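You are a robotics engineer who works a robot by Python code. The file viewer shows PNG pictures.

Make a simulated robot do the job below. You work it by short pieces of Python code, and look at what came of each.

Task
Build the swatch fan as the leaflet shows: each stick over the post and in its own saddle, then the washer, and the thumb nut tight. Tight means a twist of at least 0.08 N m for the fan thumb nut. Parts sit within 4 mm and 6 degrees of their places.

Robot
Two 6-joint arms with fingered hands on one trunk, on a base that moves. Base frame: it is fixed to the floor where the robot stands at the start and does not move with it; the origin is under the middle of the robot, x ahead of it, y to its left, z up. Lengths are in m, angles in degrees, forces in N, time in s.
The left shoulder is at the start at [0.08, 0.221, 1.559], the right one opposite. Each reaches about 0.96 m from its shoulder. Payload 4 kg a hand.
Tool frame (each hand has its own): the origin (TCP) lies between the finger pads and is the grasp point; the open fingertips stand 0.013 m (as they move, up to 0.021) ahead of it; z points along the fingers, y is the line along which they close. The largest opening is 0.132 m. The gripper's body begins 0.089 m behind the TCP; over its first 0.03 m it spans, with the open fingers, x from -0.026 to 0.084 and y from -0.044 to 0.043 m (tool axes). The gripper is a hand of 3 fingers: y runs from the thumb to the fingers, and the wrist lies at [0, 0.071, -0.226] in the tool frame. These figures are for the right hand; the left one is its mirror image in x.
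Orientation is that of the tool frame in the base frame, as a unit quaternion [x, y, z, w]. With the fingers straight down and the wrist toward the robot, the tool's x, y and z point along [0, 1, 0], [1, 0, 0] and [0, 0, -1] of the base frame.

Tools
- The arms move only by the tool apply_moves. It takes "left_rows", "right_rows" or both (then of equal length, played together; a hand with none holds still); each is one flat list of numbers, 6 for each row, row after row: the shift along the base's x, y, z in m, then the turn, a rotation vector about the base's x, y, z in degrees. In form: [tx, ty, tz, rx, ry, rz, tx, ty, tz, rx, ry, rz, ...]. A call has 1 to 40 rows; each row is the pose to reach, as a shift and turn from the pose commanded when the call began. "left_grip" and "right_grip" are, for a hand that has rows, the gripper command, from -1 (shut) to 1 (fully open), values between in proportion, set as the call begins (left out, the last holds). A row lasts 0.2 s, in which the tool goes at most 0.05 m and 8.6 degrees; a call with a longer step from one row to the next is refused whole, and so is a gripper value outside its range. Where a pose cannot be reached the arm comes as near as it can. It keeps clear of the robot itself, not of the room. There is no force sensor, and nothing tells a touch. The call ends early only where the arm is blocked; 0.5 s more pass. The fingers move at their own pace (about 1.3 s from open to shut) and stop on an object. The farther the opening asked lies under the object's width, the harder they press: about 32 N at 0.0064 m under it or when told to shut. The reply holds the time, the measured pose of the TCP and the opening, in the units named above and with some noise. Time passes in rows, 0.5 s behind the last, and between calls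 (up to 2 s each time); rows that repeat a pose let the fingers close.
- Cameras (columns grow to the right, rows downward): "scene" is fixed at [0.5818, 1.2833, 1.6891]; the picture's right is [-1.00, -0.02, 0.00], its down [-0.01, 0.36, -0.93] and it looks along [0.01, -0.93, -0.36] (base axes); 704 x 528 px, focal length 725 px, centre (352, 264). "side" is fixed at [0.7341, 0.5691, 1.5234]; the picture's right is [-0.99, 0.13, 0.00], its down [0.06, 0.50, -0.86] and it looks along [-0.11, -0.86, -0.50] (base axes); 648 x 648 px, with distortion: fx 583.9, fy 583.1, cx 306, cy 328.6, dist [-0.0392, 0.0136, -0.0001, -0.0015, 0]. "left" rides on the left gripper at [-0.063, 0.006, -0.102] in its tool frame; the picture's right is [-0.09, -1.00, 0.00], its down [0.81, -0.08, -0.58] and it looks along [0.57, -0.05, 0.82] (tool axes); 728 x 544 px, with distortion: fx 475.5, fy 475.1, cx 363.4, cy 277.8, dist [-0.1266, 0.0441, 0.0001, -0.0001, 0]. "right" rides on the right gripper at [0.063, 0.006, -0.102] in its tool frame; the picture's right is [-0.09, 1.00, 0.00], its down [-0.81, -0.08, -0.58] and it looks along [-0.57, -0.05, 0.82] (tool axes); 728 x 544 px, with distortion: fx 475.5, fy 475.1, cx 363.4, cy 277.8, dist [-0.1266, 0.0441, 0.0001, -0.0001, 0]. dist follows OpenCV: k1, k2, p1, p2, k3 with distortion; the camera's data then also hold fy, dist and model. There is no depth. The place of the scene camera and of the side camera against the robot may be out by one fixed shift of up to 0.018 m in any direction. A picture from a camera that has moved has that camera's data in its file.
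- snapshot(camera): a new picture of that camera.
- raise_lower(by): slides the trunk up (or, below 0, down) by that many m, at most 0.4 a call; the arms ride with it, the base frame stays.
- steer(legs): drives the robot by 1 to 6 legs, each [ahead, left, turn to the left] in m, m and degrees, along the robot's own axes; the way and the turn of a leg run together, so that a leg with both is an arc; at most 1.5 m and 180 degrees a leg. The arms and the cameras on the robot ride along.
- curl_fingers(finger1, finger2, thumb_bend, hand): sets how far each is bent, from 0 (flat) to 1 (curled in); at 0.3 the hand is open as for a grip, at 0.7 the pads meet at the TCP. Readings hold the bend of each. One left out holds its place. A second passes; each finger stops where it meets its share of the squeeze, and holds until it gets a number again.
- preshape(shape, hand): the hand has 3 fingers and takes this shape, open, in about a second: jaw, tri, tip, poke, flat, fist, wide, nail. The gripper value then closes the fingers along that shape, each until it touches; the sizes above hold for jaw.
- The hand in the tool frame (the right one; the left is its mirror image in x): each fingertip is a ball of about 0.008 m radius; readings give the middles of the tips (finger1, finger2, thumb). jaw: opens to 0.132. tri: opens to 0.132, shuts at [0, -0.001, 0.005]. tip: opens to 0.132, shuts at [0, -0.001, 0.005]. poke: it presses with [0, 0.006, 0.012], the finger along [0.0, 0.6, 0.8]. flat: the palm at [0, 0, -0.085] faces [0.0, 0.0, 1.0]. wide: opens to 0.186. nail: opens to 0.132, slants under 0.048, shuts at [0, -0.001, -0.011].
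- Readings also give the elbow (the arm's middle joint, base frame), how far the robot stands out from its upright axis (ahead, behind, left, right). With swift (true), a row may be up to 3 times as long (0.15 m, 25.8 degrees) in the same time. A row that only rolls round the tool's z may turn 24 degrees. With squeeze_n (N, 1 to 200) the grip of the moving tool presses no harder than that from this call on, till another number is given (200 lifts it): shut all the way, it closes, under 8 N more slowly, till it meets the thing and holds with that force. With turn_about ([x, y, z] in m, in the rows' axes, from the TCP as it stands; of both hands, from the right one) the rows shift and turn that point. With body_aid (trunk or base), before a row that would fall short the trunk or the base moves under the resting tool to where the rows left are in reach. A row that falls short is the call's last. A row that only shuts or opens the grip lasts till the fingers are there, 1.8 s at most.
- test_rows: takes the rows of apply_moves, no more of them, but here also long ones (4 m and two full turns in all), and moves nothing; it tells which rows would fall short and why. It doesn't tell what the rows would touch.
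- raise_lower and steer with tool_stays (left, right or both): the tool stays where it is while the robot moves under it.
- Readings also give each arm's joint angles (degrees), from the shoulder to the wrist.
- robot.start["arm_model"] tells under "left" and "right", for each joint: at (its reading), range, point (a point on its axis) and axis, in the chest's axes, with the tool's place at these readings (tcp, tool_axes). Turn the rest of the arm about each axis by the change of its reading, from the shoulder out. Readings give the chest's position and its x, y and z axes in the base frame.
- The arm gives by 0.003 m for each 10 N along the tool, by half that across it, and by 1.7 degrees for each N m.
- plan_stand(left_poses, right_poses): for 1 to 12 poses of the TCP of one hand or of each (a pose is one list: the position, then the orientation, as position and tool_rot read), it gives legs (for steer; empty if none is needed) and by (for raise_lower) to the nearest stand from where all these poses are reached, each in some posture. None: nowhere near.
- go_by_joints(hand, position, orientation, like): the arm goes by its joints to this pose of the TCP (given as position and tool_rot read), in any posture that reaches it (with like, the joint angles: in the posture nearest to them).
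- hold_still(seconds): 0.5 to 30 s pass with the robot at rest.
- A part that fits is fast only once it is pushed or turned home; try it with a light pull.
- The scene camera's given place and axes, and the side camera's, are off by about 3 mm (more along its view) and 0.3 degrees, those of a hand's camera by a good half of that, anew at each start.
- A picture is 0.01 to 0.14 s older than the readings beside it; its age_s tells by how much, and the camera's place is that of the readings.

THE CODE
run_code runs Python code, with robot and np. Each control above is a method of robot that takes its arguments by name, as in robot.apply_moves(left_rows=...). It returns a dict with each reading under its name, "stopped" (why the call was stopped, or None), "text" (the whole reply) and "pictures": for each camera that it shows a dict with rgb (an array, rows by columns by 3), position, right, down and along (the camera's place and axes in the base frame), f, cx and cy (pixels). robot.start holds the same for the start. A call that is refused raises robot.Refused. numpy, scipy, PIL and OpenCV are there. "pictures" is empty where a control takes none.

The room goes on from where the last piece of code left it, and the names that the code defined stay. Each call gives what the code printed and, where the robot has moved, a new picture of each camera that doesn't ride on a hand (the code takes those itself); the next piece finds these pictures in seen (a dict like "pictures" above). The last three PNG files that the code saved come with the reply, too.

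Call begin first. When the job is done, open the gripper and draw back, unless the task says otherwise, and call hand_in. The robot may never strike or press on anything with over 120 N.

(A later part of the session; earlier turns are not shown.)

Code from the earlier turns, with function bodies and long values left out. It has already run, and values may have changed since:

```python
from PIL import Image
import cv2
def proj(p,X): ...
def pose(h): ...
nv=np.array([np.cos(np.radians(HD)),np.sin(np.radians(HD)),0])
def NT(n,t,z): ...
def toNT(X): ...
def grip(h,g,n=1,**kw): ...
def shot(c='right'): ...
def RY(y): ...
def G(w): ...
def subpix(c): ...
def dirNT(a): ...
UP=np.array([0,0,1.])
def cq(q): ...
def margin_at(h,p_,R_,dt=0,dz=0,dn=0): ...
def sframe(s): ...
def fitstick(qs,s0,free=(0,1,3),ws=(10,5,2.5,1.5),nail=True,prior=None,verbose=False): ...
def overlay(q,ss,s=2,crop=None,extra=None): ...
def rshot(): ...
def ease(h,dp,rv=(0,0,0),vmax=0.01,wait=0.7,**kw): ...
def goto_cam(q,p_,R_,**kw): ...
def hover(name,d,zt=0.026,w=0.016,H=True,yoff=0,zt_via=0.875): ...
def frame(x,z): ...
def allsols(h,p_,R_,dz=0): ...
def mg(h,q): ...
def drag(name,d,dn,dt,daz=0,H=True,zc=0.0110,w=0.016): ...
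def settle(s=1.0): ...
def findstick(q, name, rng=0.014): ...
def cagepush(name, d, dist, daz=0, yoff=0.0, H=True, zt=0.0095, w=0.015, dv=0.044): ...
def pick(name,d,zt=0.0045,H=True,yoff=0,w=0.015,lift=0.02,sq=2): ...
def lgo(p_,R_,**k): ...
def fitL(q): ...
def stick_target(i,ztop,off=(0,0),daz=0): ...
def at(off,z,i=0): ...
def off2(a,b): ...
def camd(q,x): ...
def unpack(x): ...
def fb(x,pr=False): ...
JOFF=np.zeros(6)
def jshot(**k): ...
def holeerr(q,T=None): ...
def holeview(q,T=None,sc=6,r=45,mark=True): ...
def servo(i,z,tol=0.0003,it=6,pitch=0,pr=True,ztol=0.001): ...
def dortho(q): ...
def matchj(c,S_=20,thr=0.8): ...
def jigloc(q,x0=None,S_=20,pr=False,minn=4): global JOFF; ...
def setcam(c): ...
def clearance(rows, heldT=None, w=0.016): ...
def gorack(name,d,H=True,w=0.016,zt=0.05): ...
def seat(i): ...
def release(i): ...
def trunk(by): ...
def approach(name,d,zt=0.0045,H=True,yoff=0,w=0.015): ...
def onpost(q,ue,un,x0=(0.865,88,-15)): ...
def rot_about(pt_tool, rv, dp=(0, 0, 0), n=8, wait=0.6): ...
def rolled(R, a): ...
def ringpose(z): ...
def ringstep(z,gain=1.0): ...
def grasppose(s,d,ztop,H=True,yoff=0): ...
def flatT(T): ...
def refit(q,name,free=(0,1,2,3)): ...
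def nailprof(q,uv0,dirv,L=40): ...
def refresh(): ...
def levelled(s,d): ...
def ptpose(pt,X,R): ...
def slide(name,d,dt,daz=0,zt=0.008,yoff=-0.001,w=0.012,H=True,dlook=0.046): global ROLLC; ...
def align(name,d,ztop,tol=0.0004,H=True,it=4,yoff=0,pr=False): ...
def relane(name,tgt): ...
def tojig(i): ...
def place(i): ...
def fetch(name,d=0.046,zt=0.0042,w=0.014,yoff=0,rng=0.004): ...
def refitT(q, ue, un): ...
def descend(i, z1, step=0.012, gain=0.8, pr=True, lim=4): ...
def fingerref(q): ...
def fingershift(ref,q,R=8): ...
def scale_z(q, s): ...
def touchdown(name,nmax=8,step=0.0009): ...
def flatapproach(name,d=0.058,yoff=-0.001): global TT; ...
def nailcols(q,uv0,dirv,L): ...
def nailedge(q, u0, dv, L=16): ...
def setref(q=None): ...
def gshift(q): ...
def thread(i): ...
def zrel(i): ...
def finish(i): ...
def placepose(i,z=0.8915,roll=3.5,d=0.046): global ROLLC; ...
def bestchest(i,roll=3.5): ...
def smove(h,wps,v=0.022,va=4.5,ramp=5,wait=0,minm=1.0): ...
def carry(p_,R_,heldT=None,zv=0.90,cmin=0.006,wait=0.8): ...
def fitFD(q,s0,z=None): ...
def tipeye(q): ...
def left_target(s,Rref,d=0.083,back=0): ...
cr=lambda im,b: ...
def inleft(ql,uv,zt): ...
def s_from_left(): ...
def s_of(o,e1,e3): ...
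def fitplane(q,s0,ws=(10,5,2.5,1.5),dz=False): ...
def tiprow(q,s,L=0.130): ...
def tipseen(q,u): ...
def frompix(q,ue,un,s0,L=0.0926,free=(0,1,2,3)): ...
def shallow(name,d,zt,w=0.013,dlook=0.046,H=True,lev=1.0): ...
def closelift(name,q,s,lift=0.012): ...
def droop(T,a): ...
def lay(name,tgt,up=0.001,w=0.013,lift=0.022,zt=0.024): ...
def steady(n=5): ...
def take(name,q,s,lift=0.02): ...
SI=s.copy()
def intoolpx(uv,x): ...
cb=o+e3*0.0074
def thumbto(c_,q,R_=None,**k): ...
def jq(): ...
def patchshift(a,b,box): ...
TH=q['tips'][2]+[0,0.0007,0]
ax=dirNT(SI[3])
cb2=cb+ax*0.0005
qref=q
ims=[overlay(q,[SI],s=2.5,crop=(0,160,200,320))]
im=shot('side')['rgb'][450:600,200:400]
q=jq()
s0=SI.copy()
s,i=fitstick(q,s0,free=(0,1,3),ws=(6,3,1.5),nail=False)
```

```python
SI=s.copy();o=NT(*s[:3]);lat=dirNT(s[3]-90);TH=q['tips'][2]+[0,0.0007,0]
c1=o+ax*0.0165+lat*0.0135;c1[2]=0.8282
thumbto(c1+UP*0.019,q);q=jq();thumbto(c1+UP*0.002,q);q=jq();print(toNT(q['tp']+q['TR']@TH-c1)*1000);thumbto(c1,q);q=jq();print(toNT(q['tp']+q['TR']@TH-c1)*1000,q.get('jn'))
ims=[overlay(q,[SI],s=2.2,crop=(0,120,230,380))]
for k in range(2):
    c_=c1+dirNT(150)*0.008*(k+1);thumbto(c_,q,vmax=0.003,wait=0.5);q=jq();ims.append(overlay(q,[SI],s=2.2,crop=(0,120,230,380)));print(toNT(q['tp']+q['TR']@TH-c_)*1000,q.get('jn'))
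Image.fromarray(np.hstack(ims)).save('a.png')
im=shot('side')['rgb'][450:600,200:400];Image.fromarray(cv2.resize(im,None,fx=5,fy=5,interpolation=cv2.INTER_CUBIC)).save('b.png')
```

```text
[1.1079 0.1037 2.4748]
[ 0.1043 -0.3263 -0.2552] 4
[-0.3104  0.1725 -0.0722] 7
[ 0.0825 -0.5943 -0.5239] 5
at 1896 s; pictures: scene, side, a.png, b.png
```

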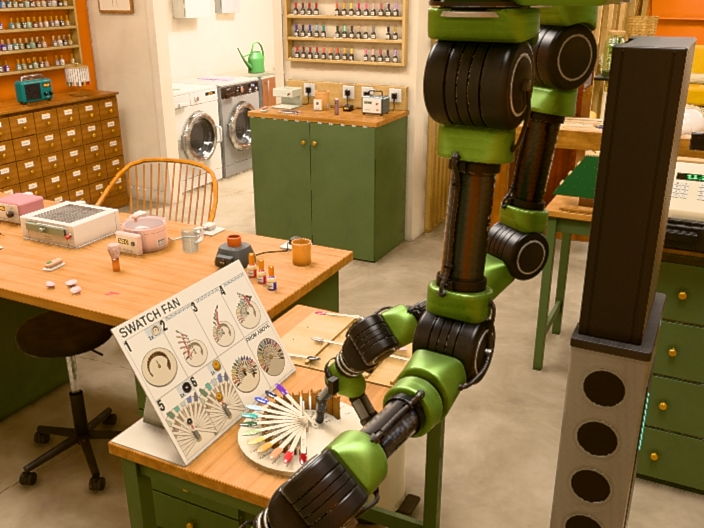

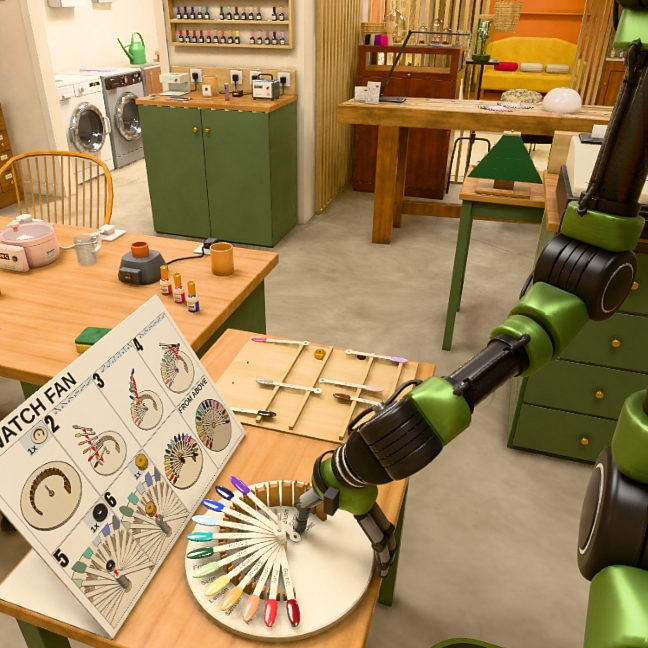

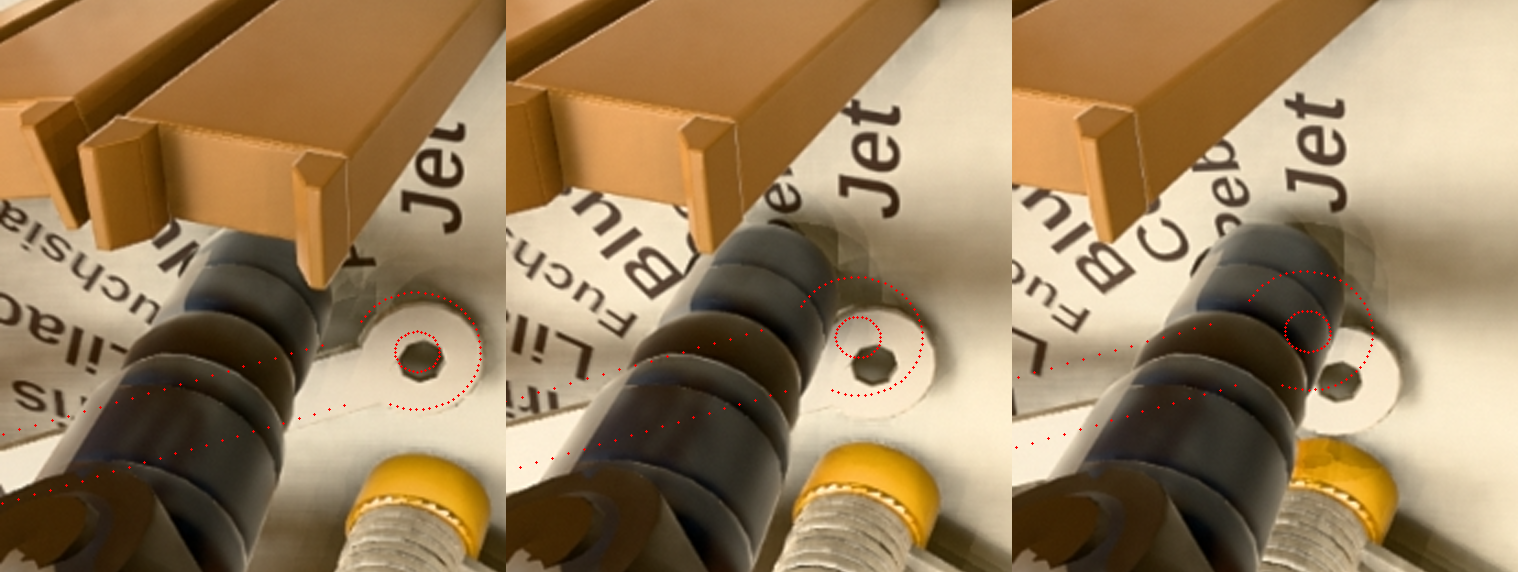

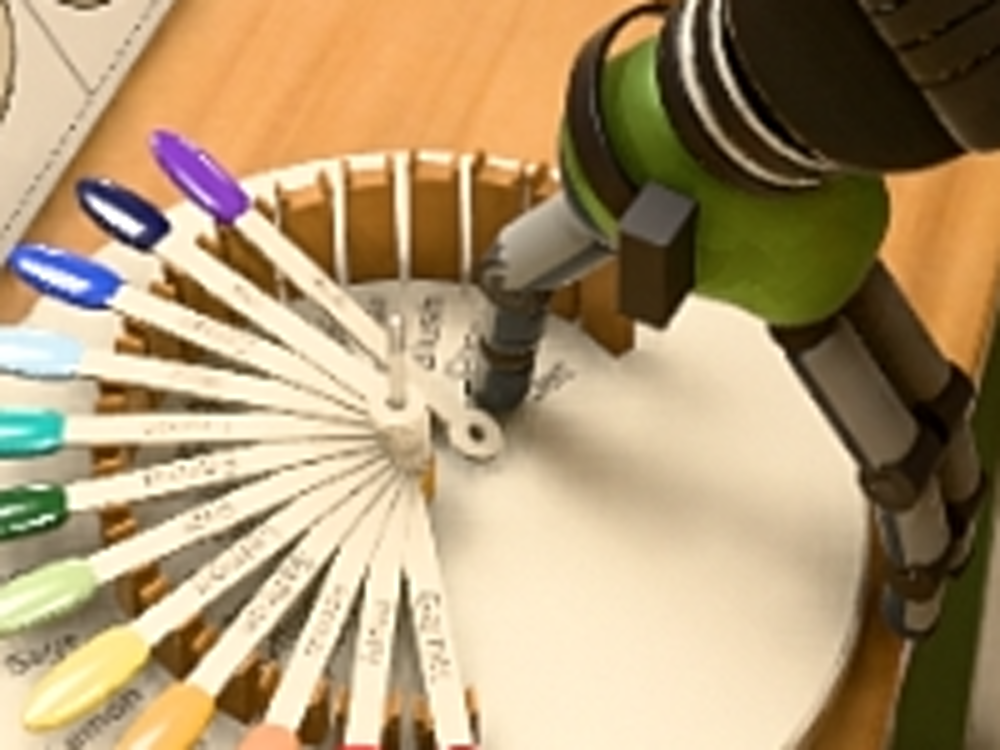

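```python
ease('right',UP*0.018+lat*0.002,wait=0);ease('right',-ax*0.02,wait=0.6);q=jq();print(q.get('jn'))
s0=SI.copy();s0[:2]=[0.607,0.290];s0[3]=-17
best=None
for dn in np.arange(-0.004,0.0041,0.001):
    for dt in np.arange(-0.004,0.0041,0.001):
        t=s0.copy();t[0]+=dn;t[1]+=dt;u=proj(q,sframe(t)[0])[0];v=cv2.getRectSubPix(q['rgb'],(11,11),(float(u[0]),float(u[1]))).mean()
        if best is None or v<best[0]: best=(v,t)
print(best)
s,i=fitstick(q,best[1],free=(0,1,3),ws=(6,3,1.5),nail=False);print(s,i)
Image.fromarray(overlay(q,[s],s=3,crop=(0,60,330,400))).save('a.png')
for tilt in(0,8,15):
    print(tilt,[round(margin_at('right',NT(n_,0.28,0.835),rolled(RY(yw),tilt),dz=dz)[0]) for dz in(0,0.025) for n_,yw in((0.60,-5),(0.56,-11),(0.51,-15))])
```

```text
7
(np.float64(20.47107438016529), array([  0.606 ,   0.291 ,   0.8238, -17.    ,  20.6519,  12.6625]))
[  0.6293   0.2877   0.8238 -14.9921  20.6519  12.6625] {'n': [0, 5, 10, 0], 'med': [None, -0.07, -0.21, None], 'mad': 0.22}
0 [17, 15, 16, 5, 21, 21]
8 [19, 19, 21, 25, 24, 25]
15 [22, 23, 25, 28, 28, 29]
at 1899 s; pictures: scene, side, a.png
```

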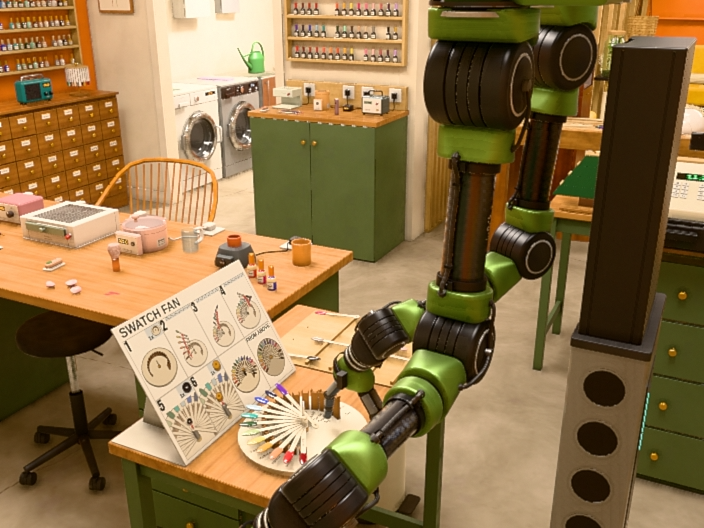

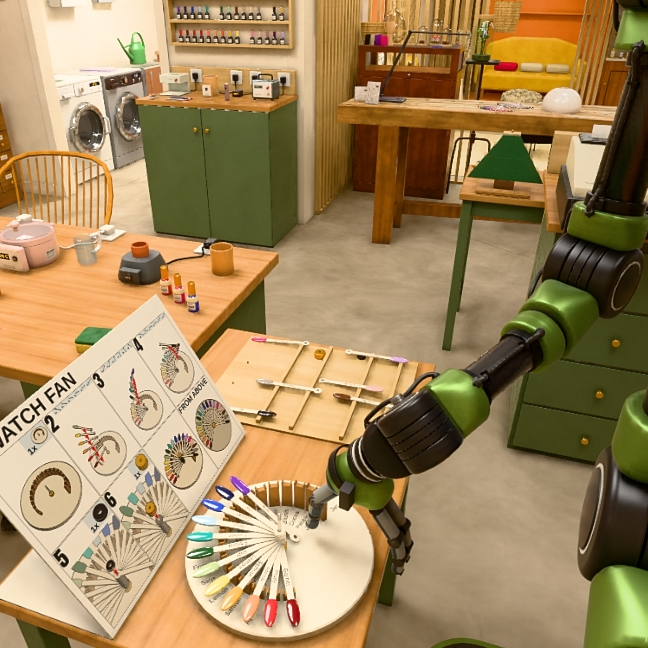

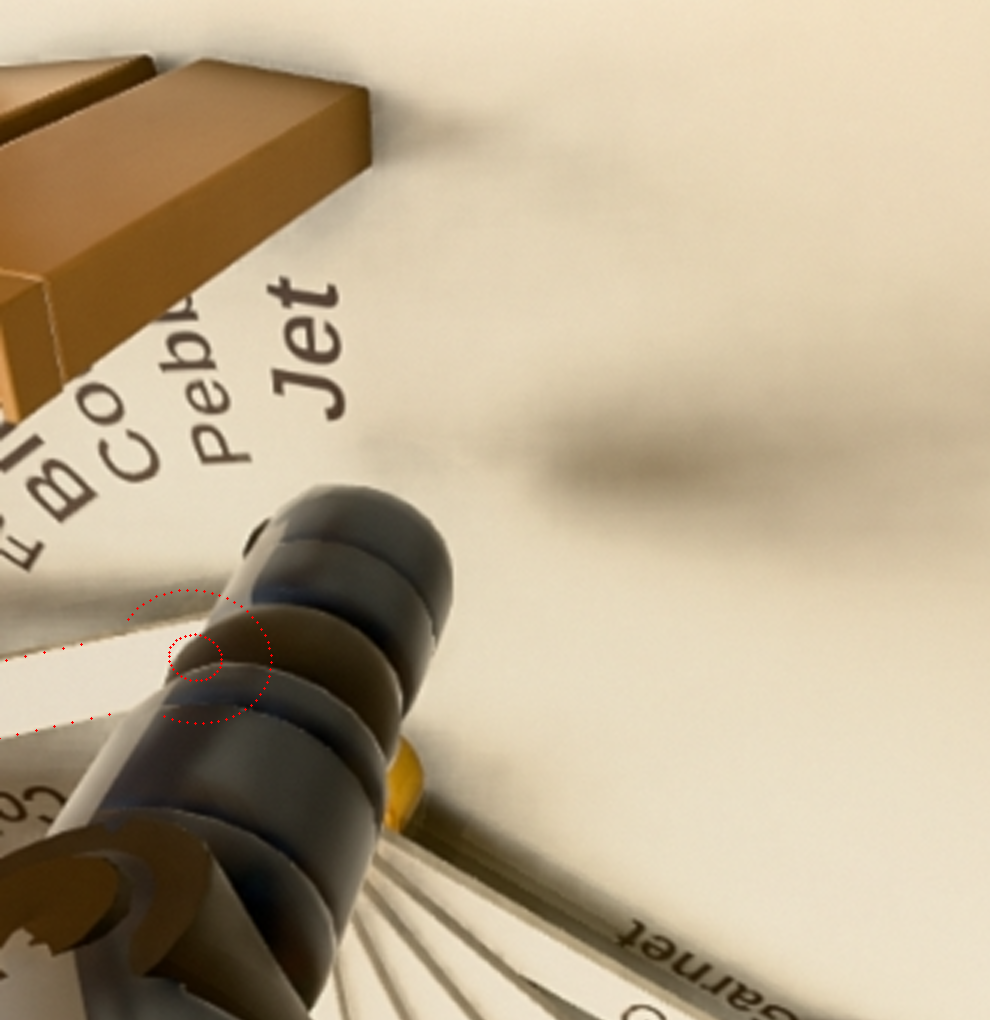

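```python
c2=NT(0.590,0.312,0.846);thumbto(c2,q);q=jq();print(q.get('jn'),toNT(q['tp']+q['TR']@TH-c2)*1000)
best=None
for dn in np.arange(-0.005,0.0051,0.001):
    for dt in np.arange(-0.005,0.0051,0.001):
        t=s0.copy();t[0]+=dn;t[1]+=dt;u=proj(q,sframe(t)[0])[0];v=cv2.getRectSubPix(q['rgb'],(11,11),(float(u[0]),float(u[1]))).mean()
        if best is None or v<best[0]: best=(v,t)
s,i=fitstick(q,best[1],free=(0,1,3),ws=(4,3,1.5),nail=False);print(s,i)
Image.fromarray(overlay(q,[s],s=3,crop=(0,20,330,360))).save('a.png')
```

```text
7 [ 0.4931 -1.045  -0.2324]
[  0.6098   0.2894   0.8238 -18.2274  20.6519  12.6625] {'n': [22, 32, 3, 0], 'med': [1.22, 0.21, 0.07, None], 'mad': 0.37}
at 1902 s; pictures: scene, side, a.png
```

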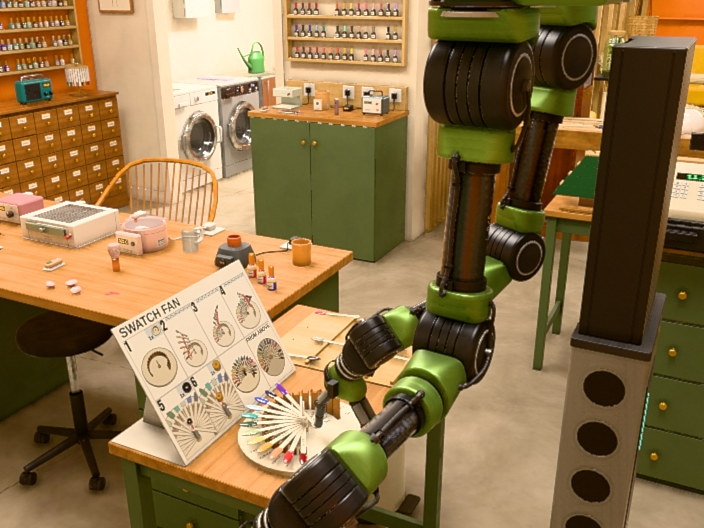

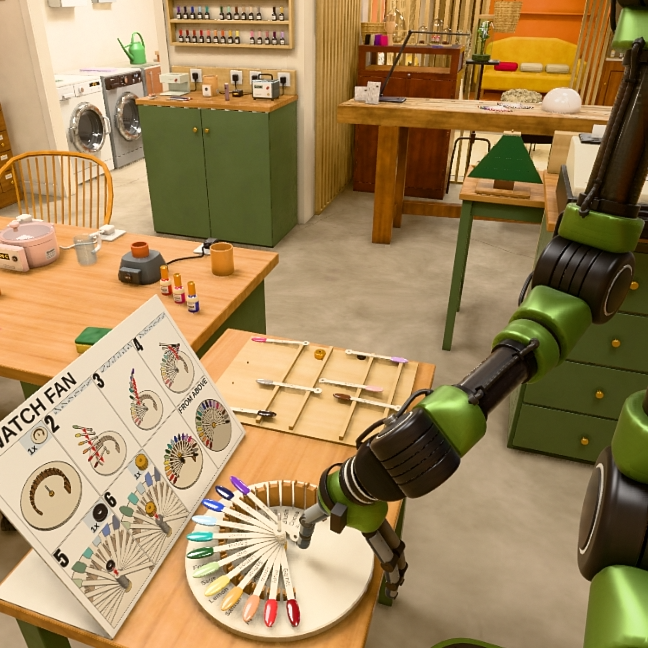

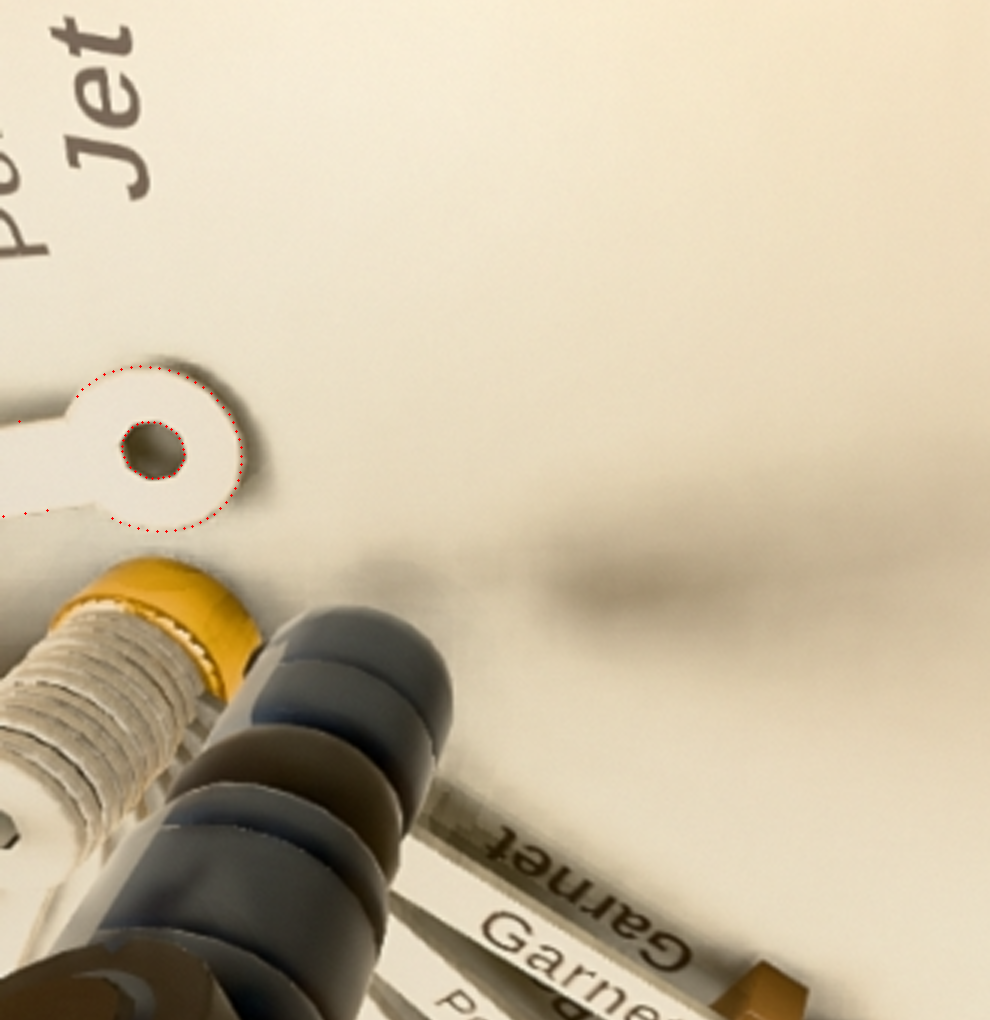

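```python
SI=s.copy();c3=NT(0.6003,0.3068,0.8280)
thumbto(c3+UP*0.004-nv*0.003,q);q=jq();thumbto(c3,q);q=jq();print(toNT(q['tp']+q['TR']@TH-c3)*1000)
ims=[overlay(q,[SI],s=2.2,crop=(0,80,230,340))]
for k in range(2):
    c_=c3+dirNT(-92)*0.0095*(k+1);thumbto(c_,q,vmax=0.003,wait=0.5);q=jq();ims.append(overlay(q,[SI],s=2.2,crop=(0,80,230,340)));print(toNT(q['tp']+q['TR']@TH-c_)*1000,q.get('jn'))
Image.fromarray(np.hstack(ims)).save('a.png')
im=shot('side')['rgb'][450:600,200:400];Image.fromarray(cv2.resize(im,None,fx=5,fy=5,interpolation=cv2.INTER_CUBIC)).save('b.png')
```

```text
[-0.2604 -0.0904 -0.7101]
[0.0149 0.3109 0.8139] 7
[-0.7963 -0.163  -0.218 ] 6
at 1910 s; pictures: scene, side, a.png, b.png
```

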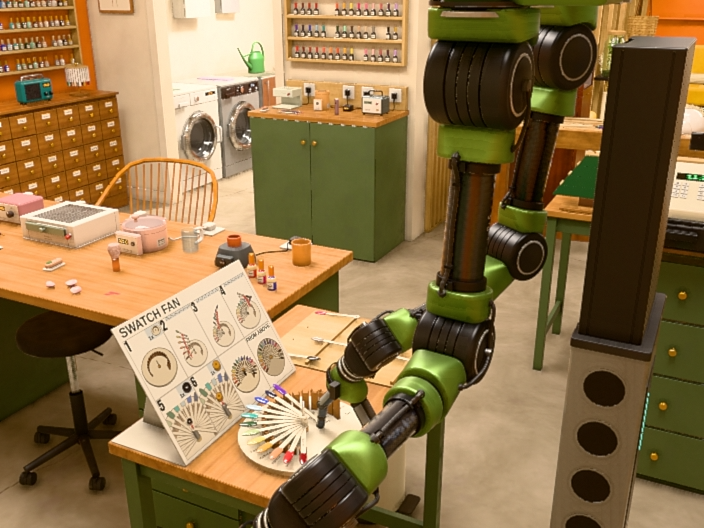

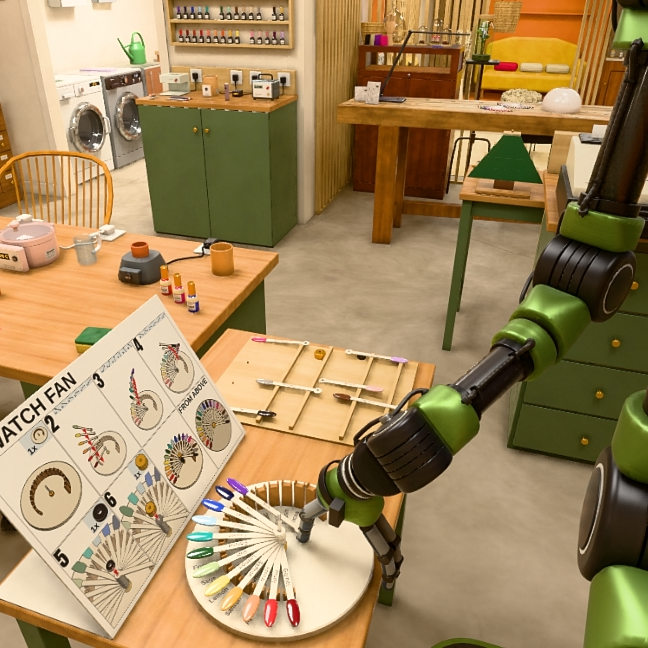

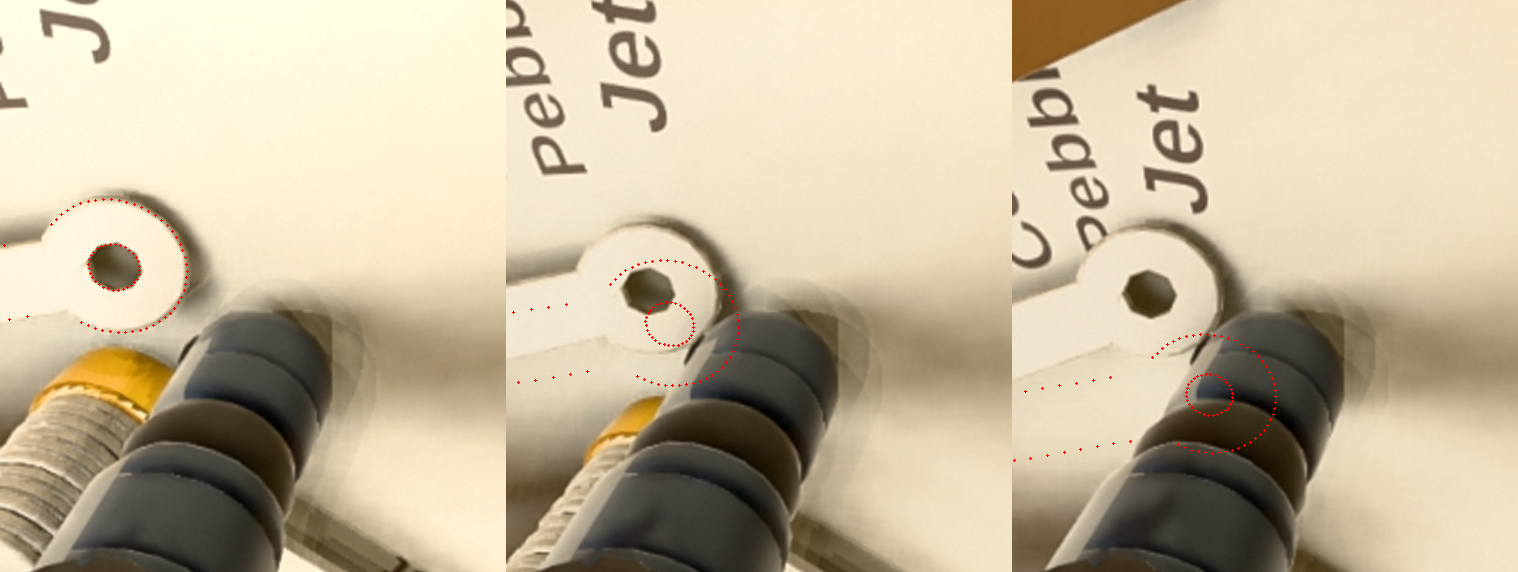

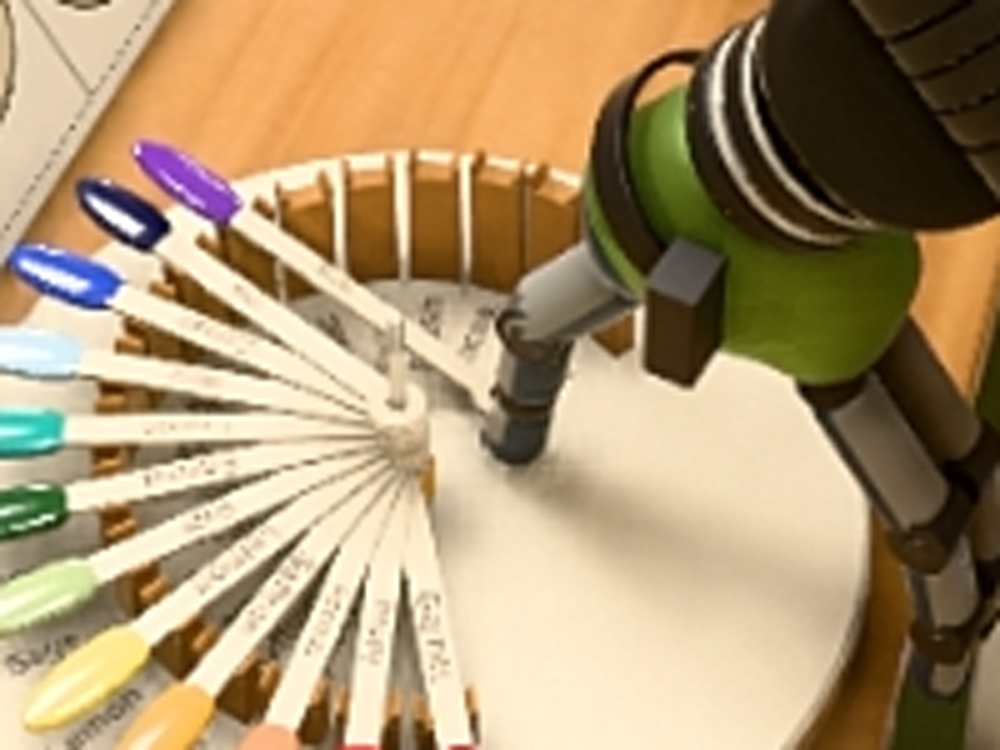

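```python
ease('right',dirNT(110)*0.003+UP*0.002,wait=0.4);q=jq()
s0=SI.copy();s0[:2]=[0.6095,0.2755];s0[3]=-8
best=None
for dn in np.arange(-0.004,0.0041,0.001):
    for dt in np.arange(-0.004,0.0041,0.001):
        t=s0.copy();t[0]+=dn;t[1]+=dt;u=proj(q,sframe(t)[0])[0];v=cv2.getRectSubPix(q['rgb'],(11,11),(float(u[0]),float(u[1]))).mean()
        if best is None or v<best[0]: best=(v,t)
s,i=fitstick(q,best[1],free=(0,1,3),ws=(4,3,1.5),nail=False);print(s,i);SI=s.copy()
ease('right',UP*0.085,vmax=0.02,wait=0);grip('right',G(0.036),n=3)
carry(NT(0.585,0.279,0.915),RY(-8),zv=0.92,wait=0.6)
q=jq();print(q.get('jn'),q['tips']*1000)
Image.fromarray(overlay(q,[SI],s=1.8)).save('a.png')
```

```text
[ 0.6085  0.2745  0.8238 -6.8707 20.6519 12.6625] {'n': [13, 32, 4, 0], 'med': [1.28, 0.41, 0.24, None], 'mad': 0.48}
Traceback (most recent call last):
  File "code254", line 10, in <module>
    carry(NT(0.585,0.279,0.915),RY(-8),zv=0.92,wait=0.6)
    ~~~~~^^^^^^^^^^^^^^^^^^^^^^^^^^^^^^^^^^^^^^^^^^^^^^^
  File "code204", line 19, in carry
    if heldT is None: return _carry_fast(p_,R_,heldT,zv,cmin,wait)
                             ~~~~~~~~~~~^^^^^^^^^^^^^^^^^^^^^^^^^^
  File "code147", line 14, in carry
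    else: raise RuntimeError('no clear path %s'%(why,))
          ^^^^^^^^^^^^^^^^^^^^^^^^^^^^^^^^^^^^^^^^^^^^^
RuntimeError: no clear path [(0.92, (0.009, 29), np.float64(0.6)), (0.93, (0.0167, 54), np.float64(0.6)), (0.9400000000000001, (0.0181, 55), np.float64(0.6)), (0.9600000000000001, (0.0218, 55), np.float64(0.6)), (0.98, (0.0237, 56), np.float64(0.6)), (1.0, (0.025, 57), np.float64(0.6))]
at 1917 s; pictures: scene, side
```

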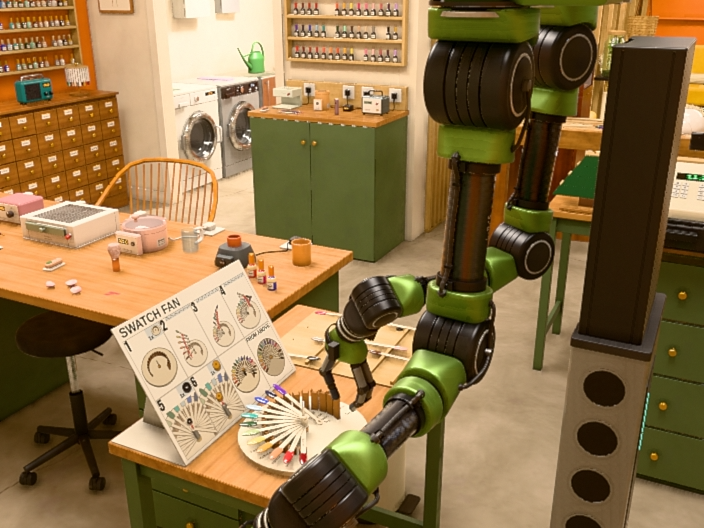

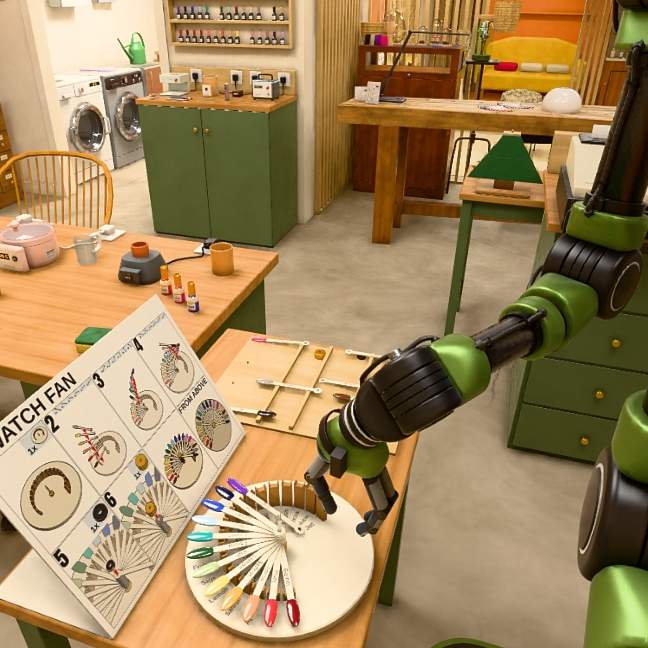

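```python
trunk(0.012)
carry(NT(0.585,0.279,0.912),rolled(RY(-7),5),zv=0.92,wait=0.6)
q=jq();print(q.get('jn'),q['tips']*1000)
s,i=fitstick(q,SI,free=(0,1,3),ws=(4,3,1.5),nail=False);print(s,i)
Image.fromarray(overlay(q,[s],s=1.8)).save('a.png')
```

```text
chest [0.1753 0.2208 1.5667] [0.5308 0.3042 0.9157] [ -57.3    0.1    0.    88.1  -38.3  -74.7 -105.8]
carry z 0.920 turn -175 tilt 20 clear (0.0096, 29) margin 5.2
5 [[ 11.6  26.4   4.4]
 [-12.   25.9   5.6]
 [ -0.2 -27.2   3.7]]
[ 0.6089  0.2745  0.8238 -6.9979 20.6519 12.6625] {'n': [16, 32, 70, 0], 'med': [0.44, 0.06, -0.35, None], 'mad': 0.35}
at 1925 s; pictures: scene, side, a.png
```

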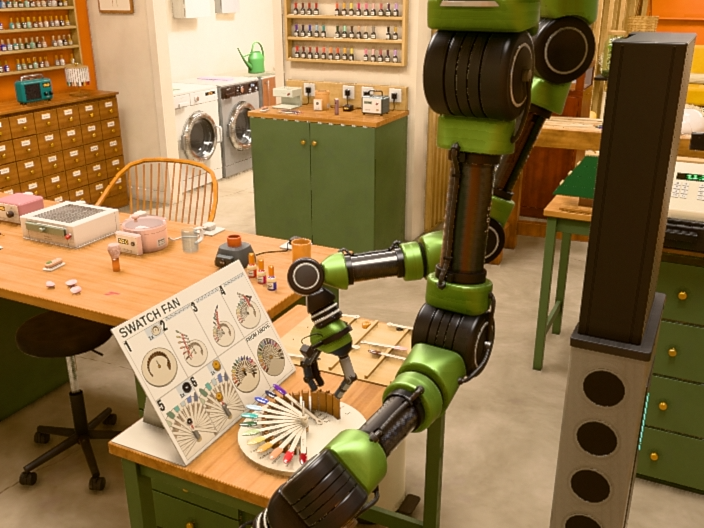

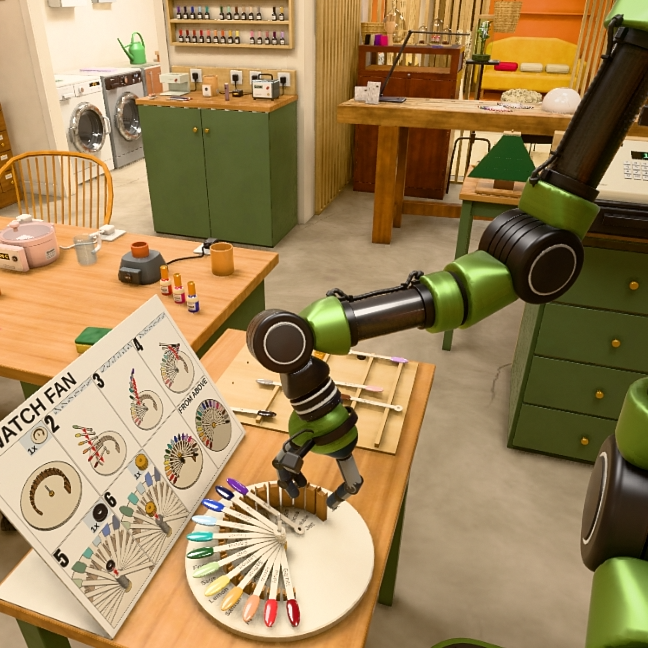

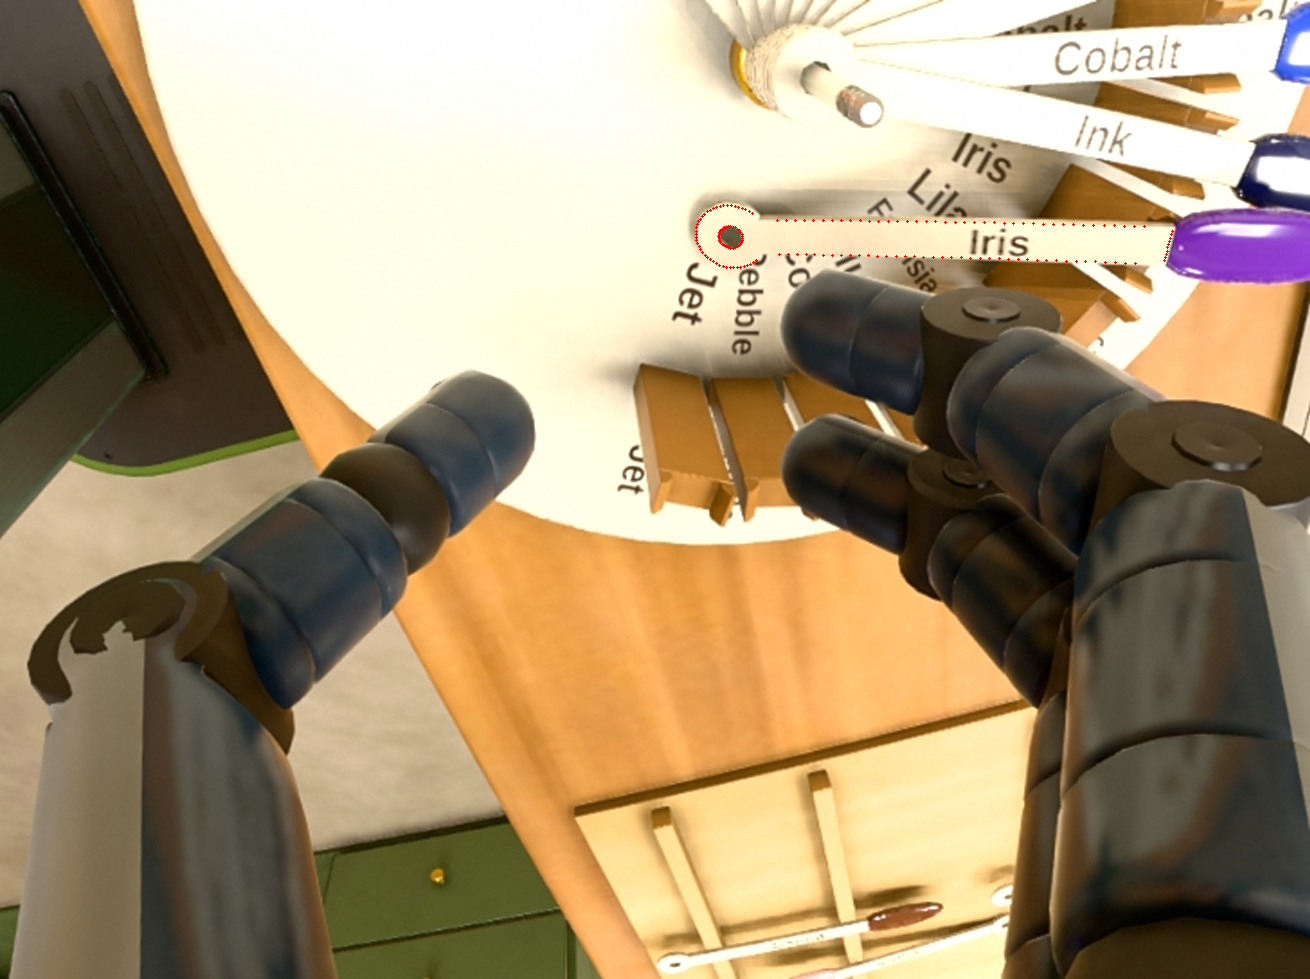

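```python
SI=s.copy();ax=dirNT(s[3]);o=NT(*s[:3]);RF=rolled(RY(s[3]),1);FM=np.array([-0.0001,0.0262,0.005])
def forkto(dh,z,q,**k):
    c_=o+ax*dh;c_[2]=z;goto_cam(q,c_-RF.apply(FM),RF,**k);q=jq();e=q['tp']+q['TR']@FM-c_;print('dh %.3f err along/lat/z'%dh,np.round([e@ax*1000,e@dirNT(SI[3]+90)*1000,e[2]*1000],1),q.get('jn'));return q
q=forkto(0.015,0.870,q,vmax=0.015);q=forkto(0.015,0.845,q);q=forkto(0.0145,0.8375,q);ims=[overlay(q,[SI],s=2.2,crop=(330,80,660,340))]
q=forkto(0.014,0.8322,q);ims.append(overlay(q,[SI],s=2.2,crop=(330,80,660,340)))
Image.fromarray(np.hstack(ims)).save('a.png')
im=shot('side')['rgb'][450:600,200:400];Image.fromarray(cv2.resize(im,None,fx=5,fy=5,interpolation=cv2.INTER_CUBIC)).save('b.png')
```

```text
dh 0.015 err along/lat/z [-0.4 -0.1  1.3] 4
dh 0.015 err along/lat/z [ 0.1 -0.2  0.6] 4
dh 0.015 err along/lat/z [ 0.5 -1.1 -0.3] None
dh 0.014 err along/lat/z [ 0.9  0.9 -0.5] None
at 1934 s; pictures: scene, side, err.png, a.png, b.png
```

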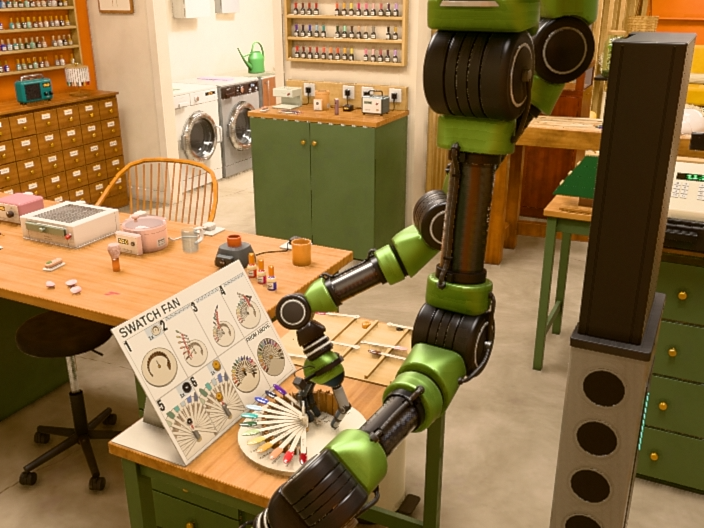

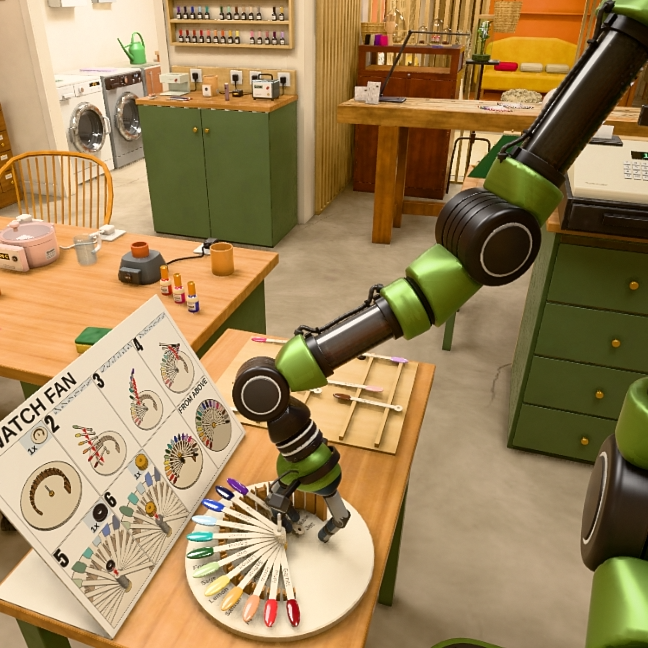

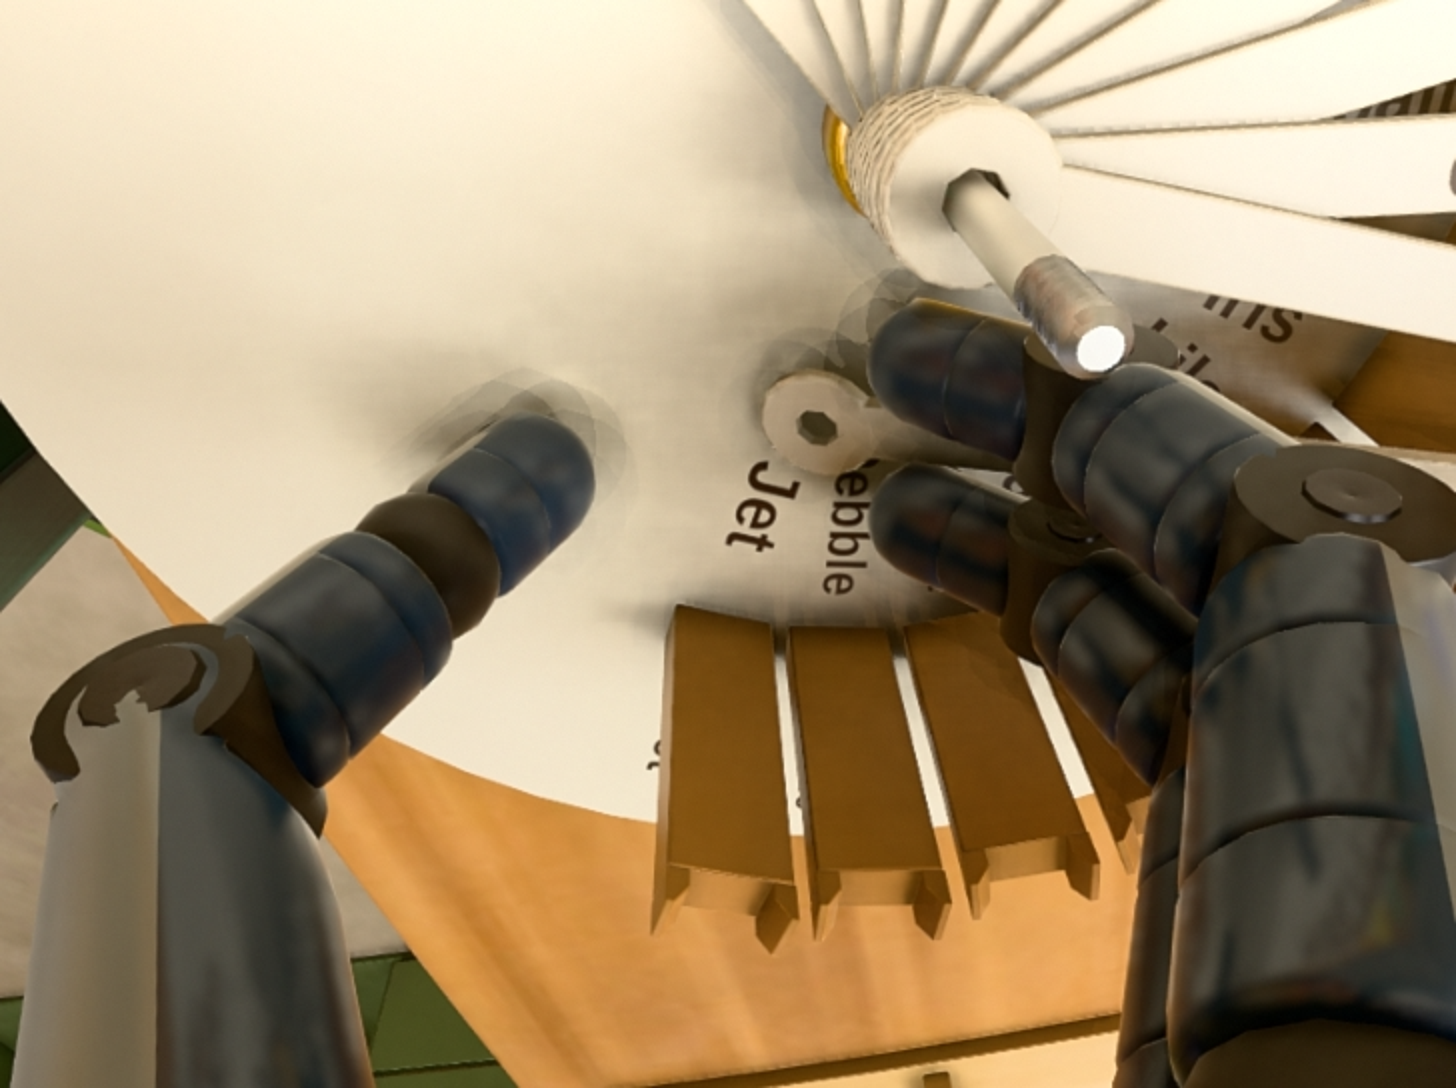

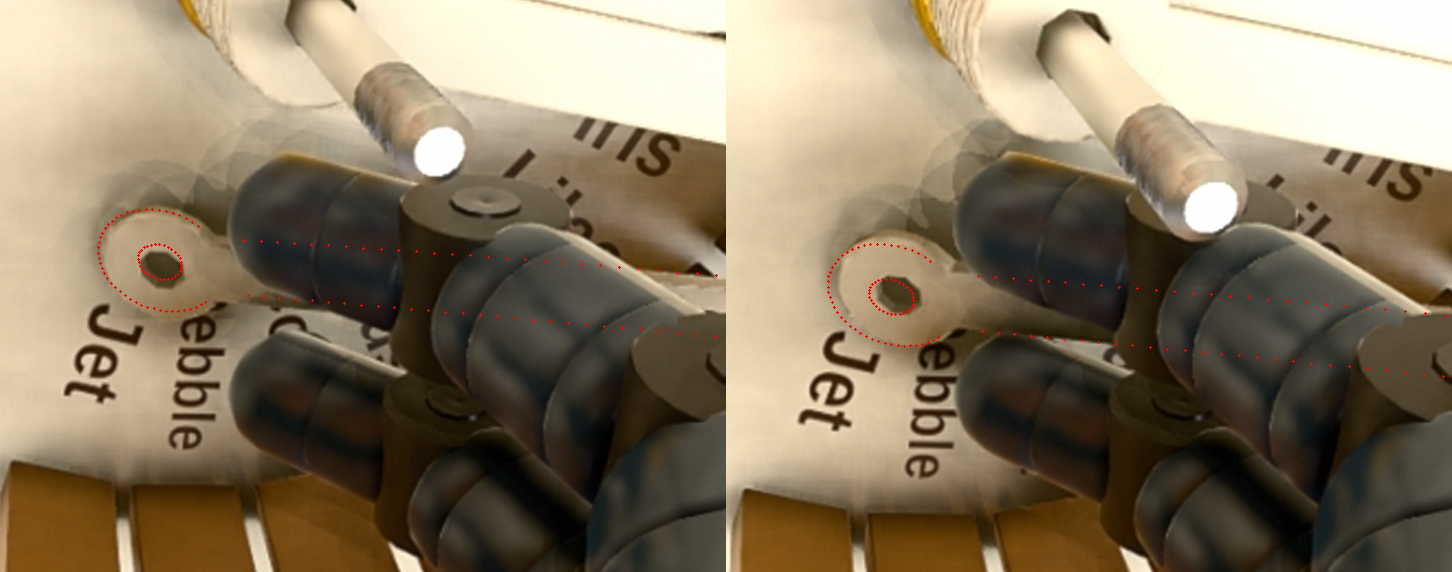

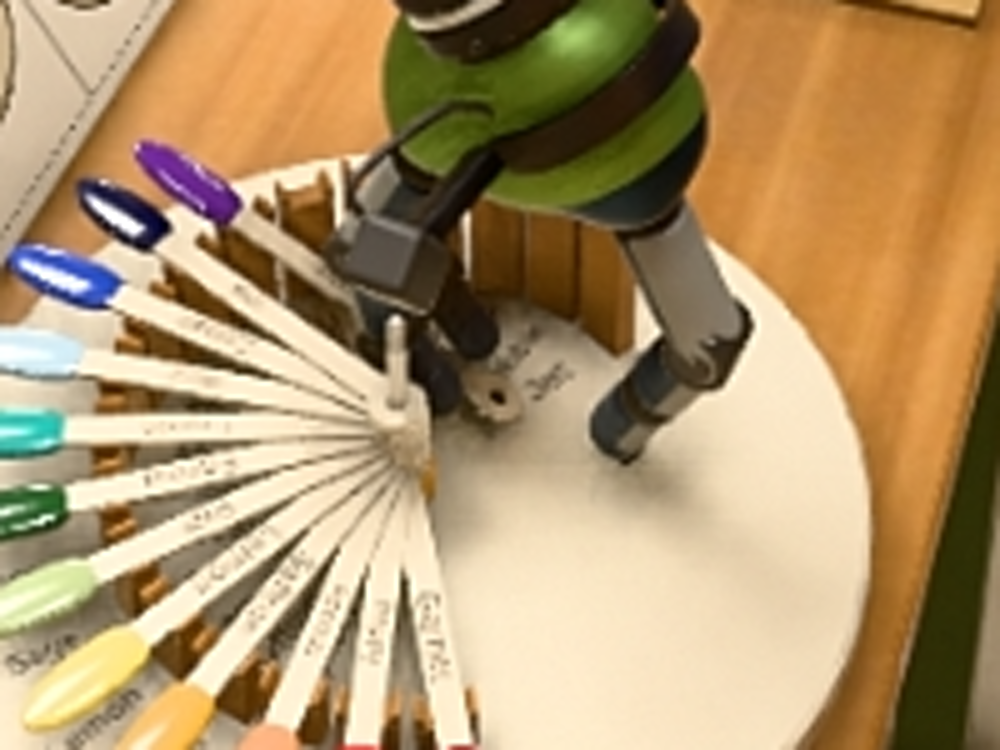

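```python
def sideim(): return cv2.resize(shot('side')['rgb'][465:565,210:350],None,fx=5,fy=5,interpolation=cv2.INTER_CUBIC)
ease('right',-ax*0.004-UP*0.0013-dirNT(SI[3]+90)*0.0006,wait=0.4);A=[rshot()['rgb'][120:340,330:570]];B=[sideim()]
ease('right',-ax*0.010,vmax=0.002,wait=0.4);A.append(rshot()['rgb'][120:340,330:570]);B.append(sideim())
Image.fromarray(np.vstack([np.hstack([cv2.resize(a,(700,640),interpolation=cv2.INTER_CUBIC) for a in A]),np.hstack(B)])).save('a.png');print(toNT(pose('right')[0]))
```

```text
[0.5839 0.2756 0.8333]
at 1938 s; pictures: scene, side, a.png
```

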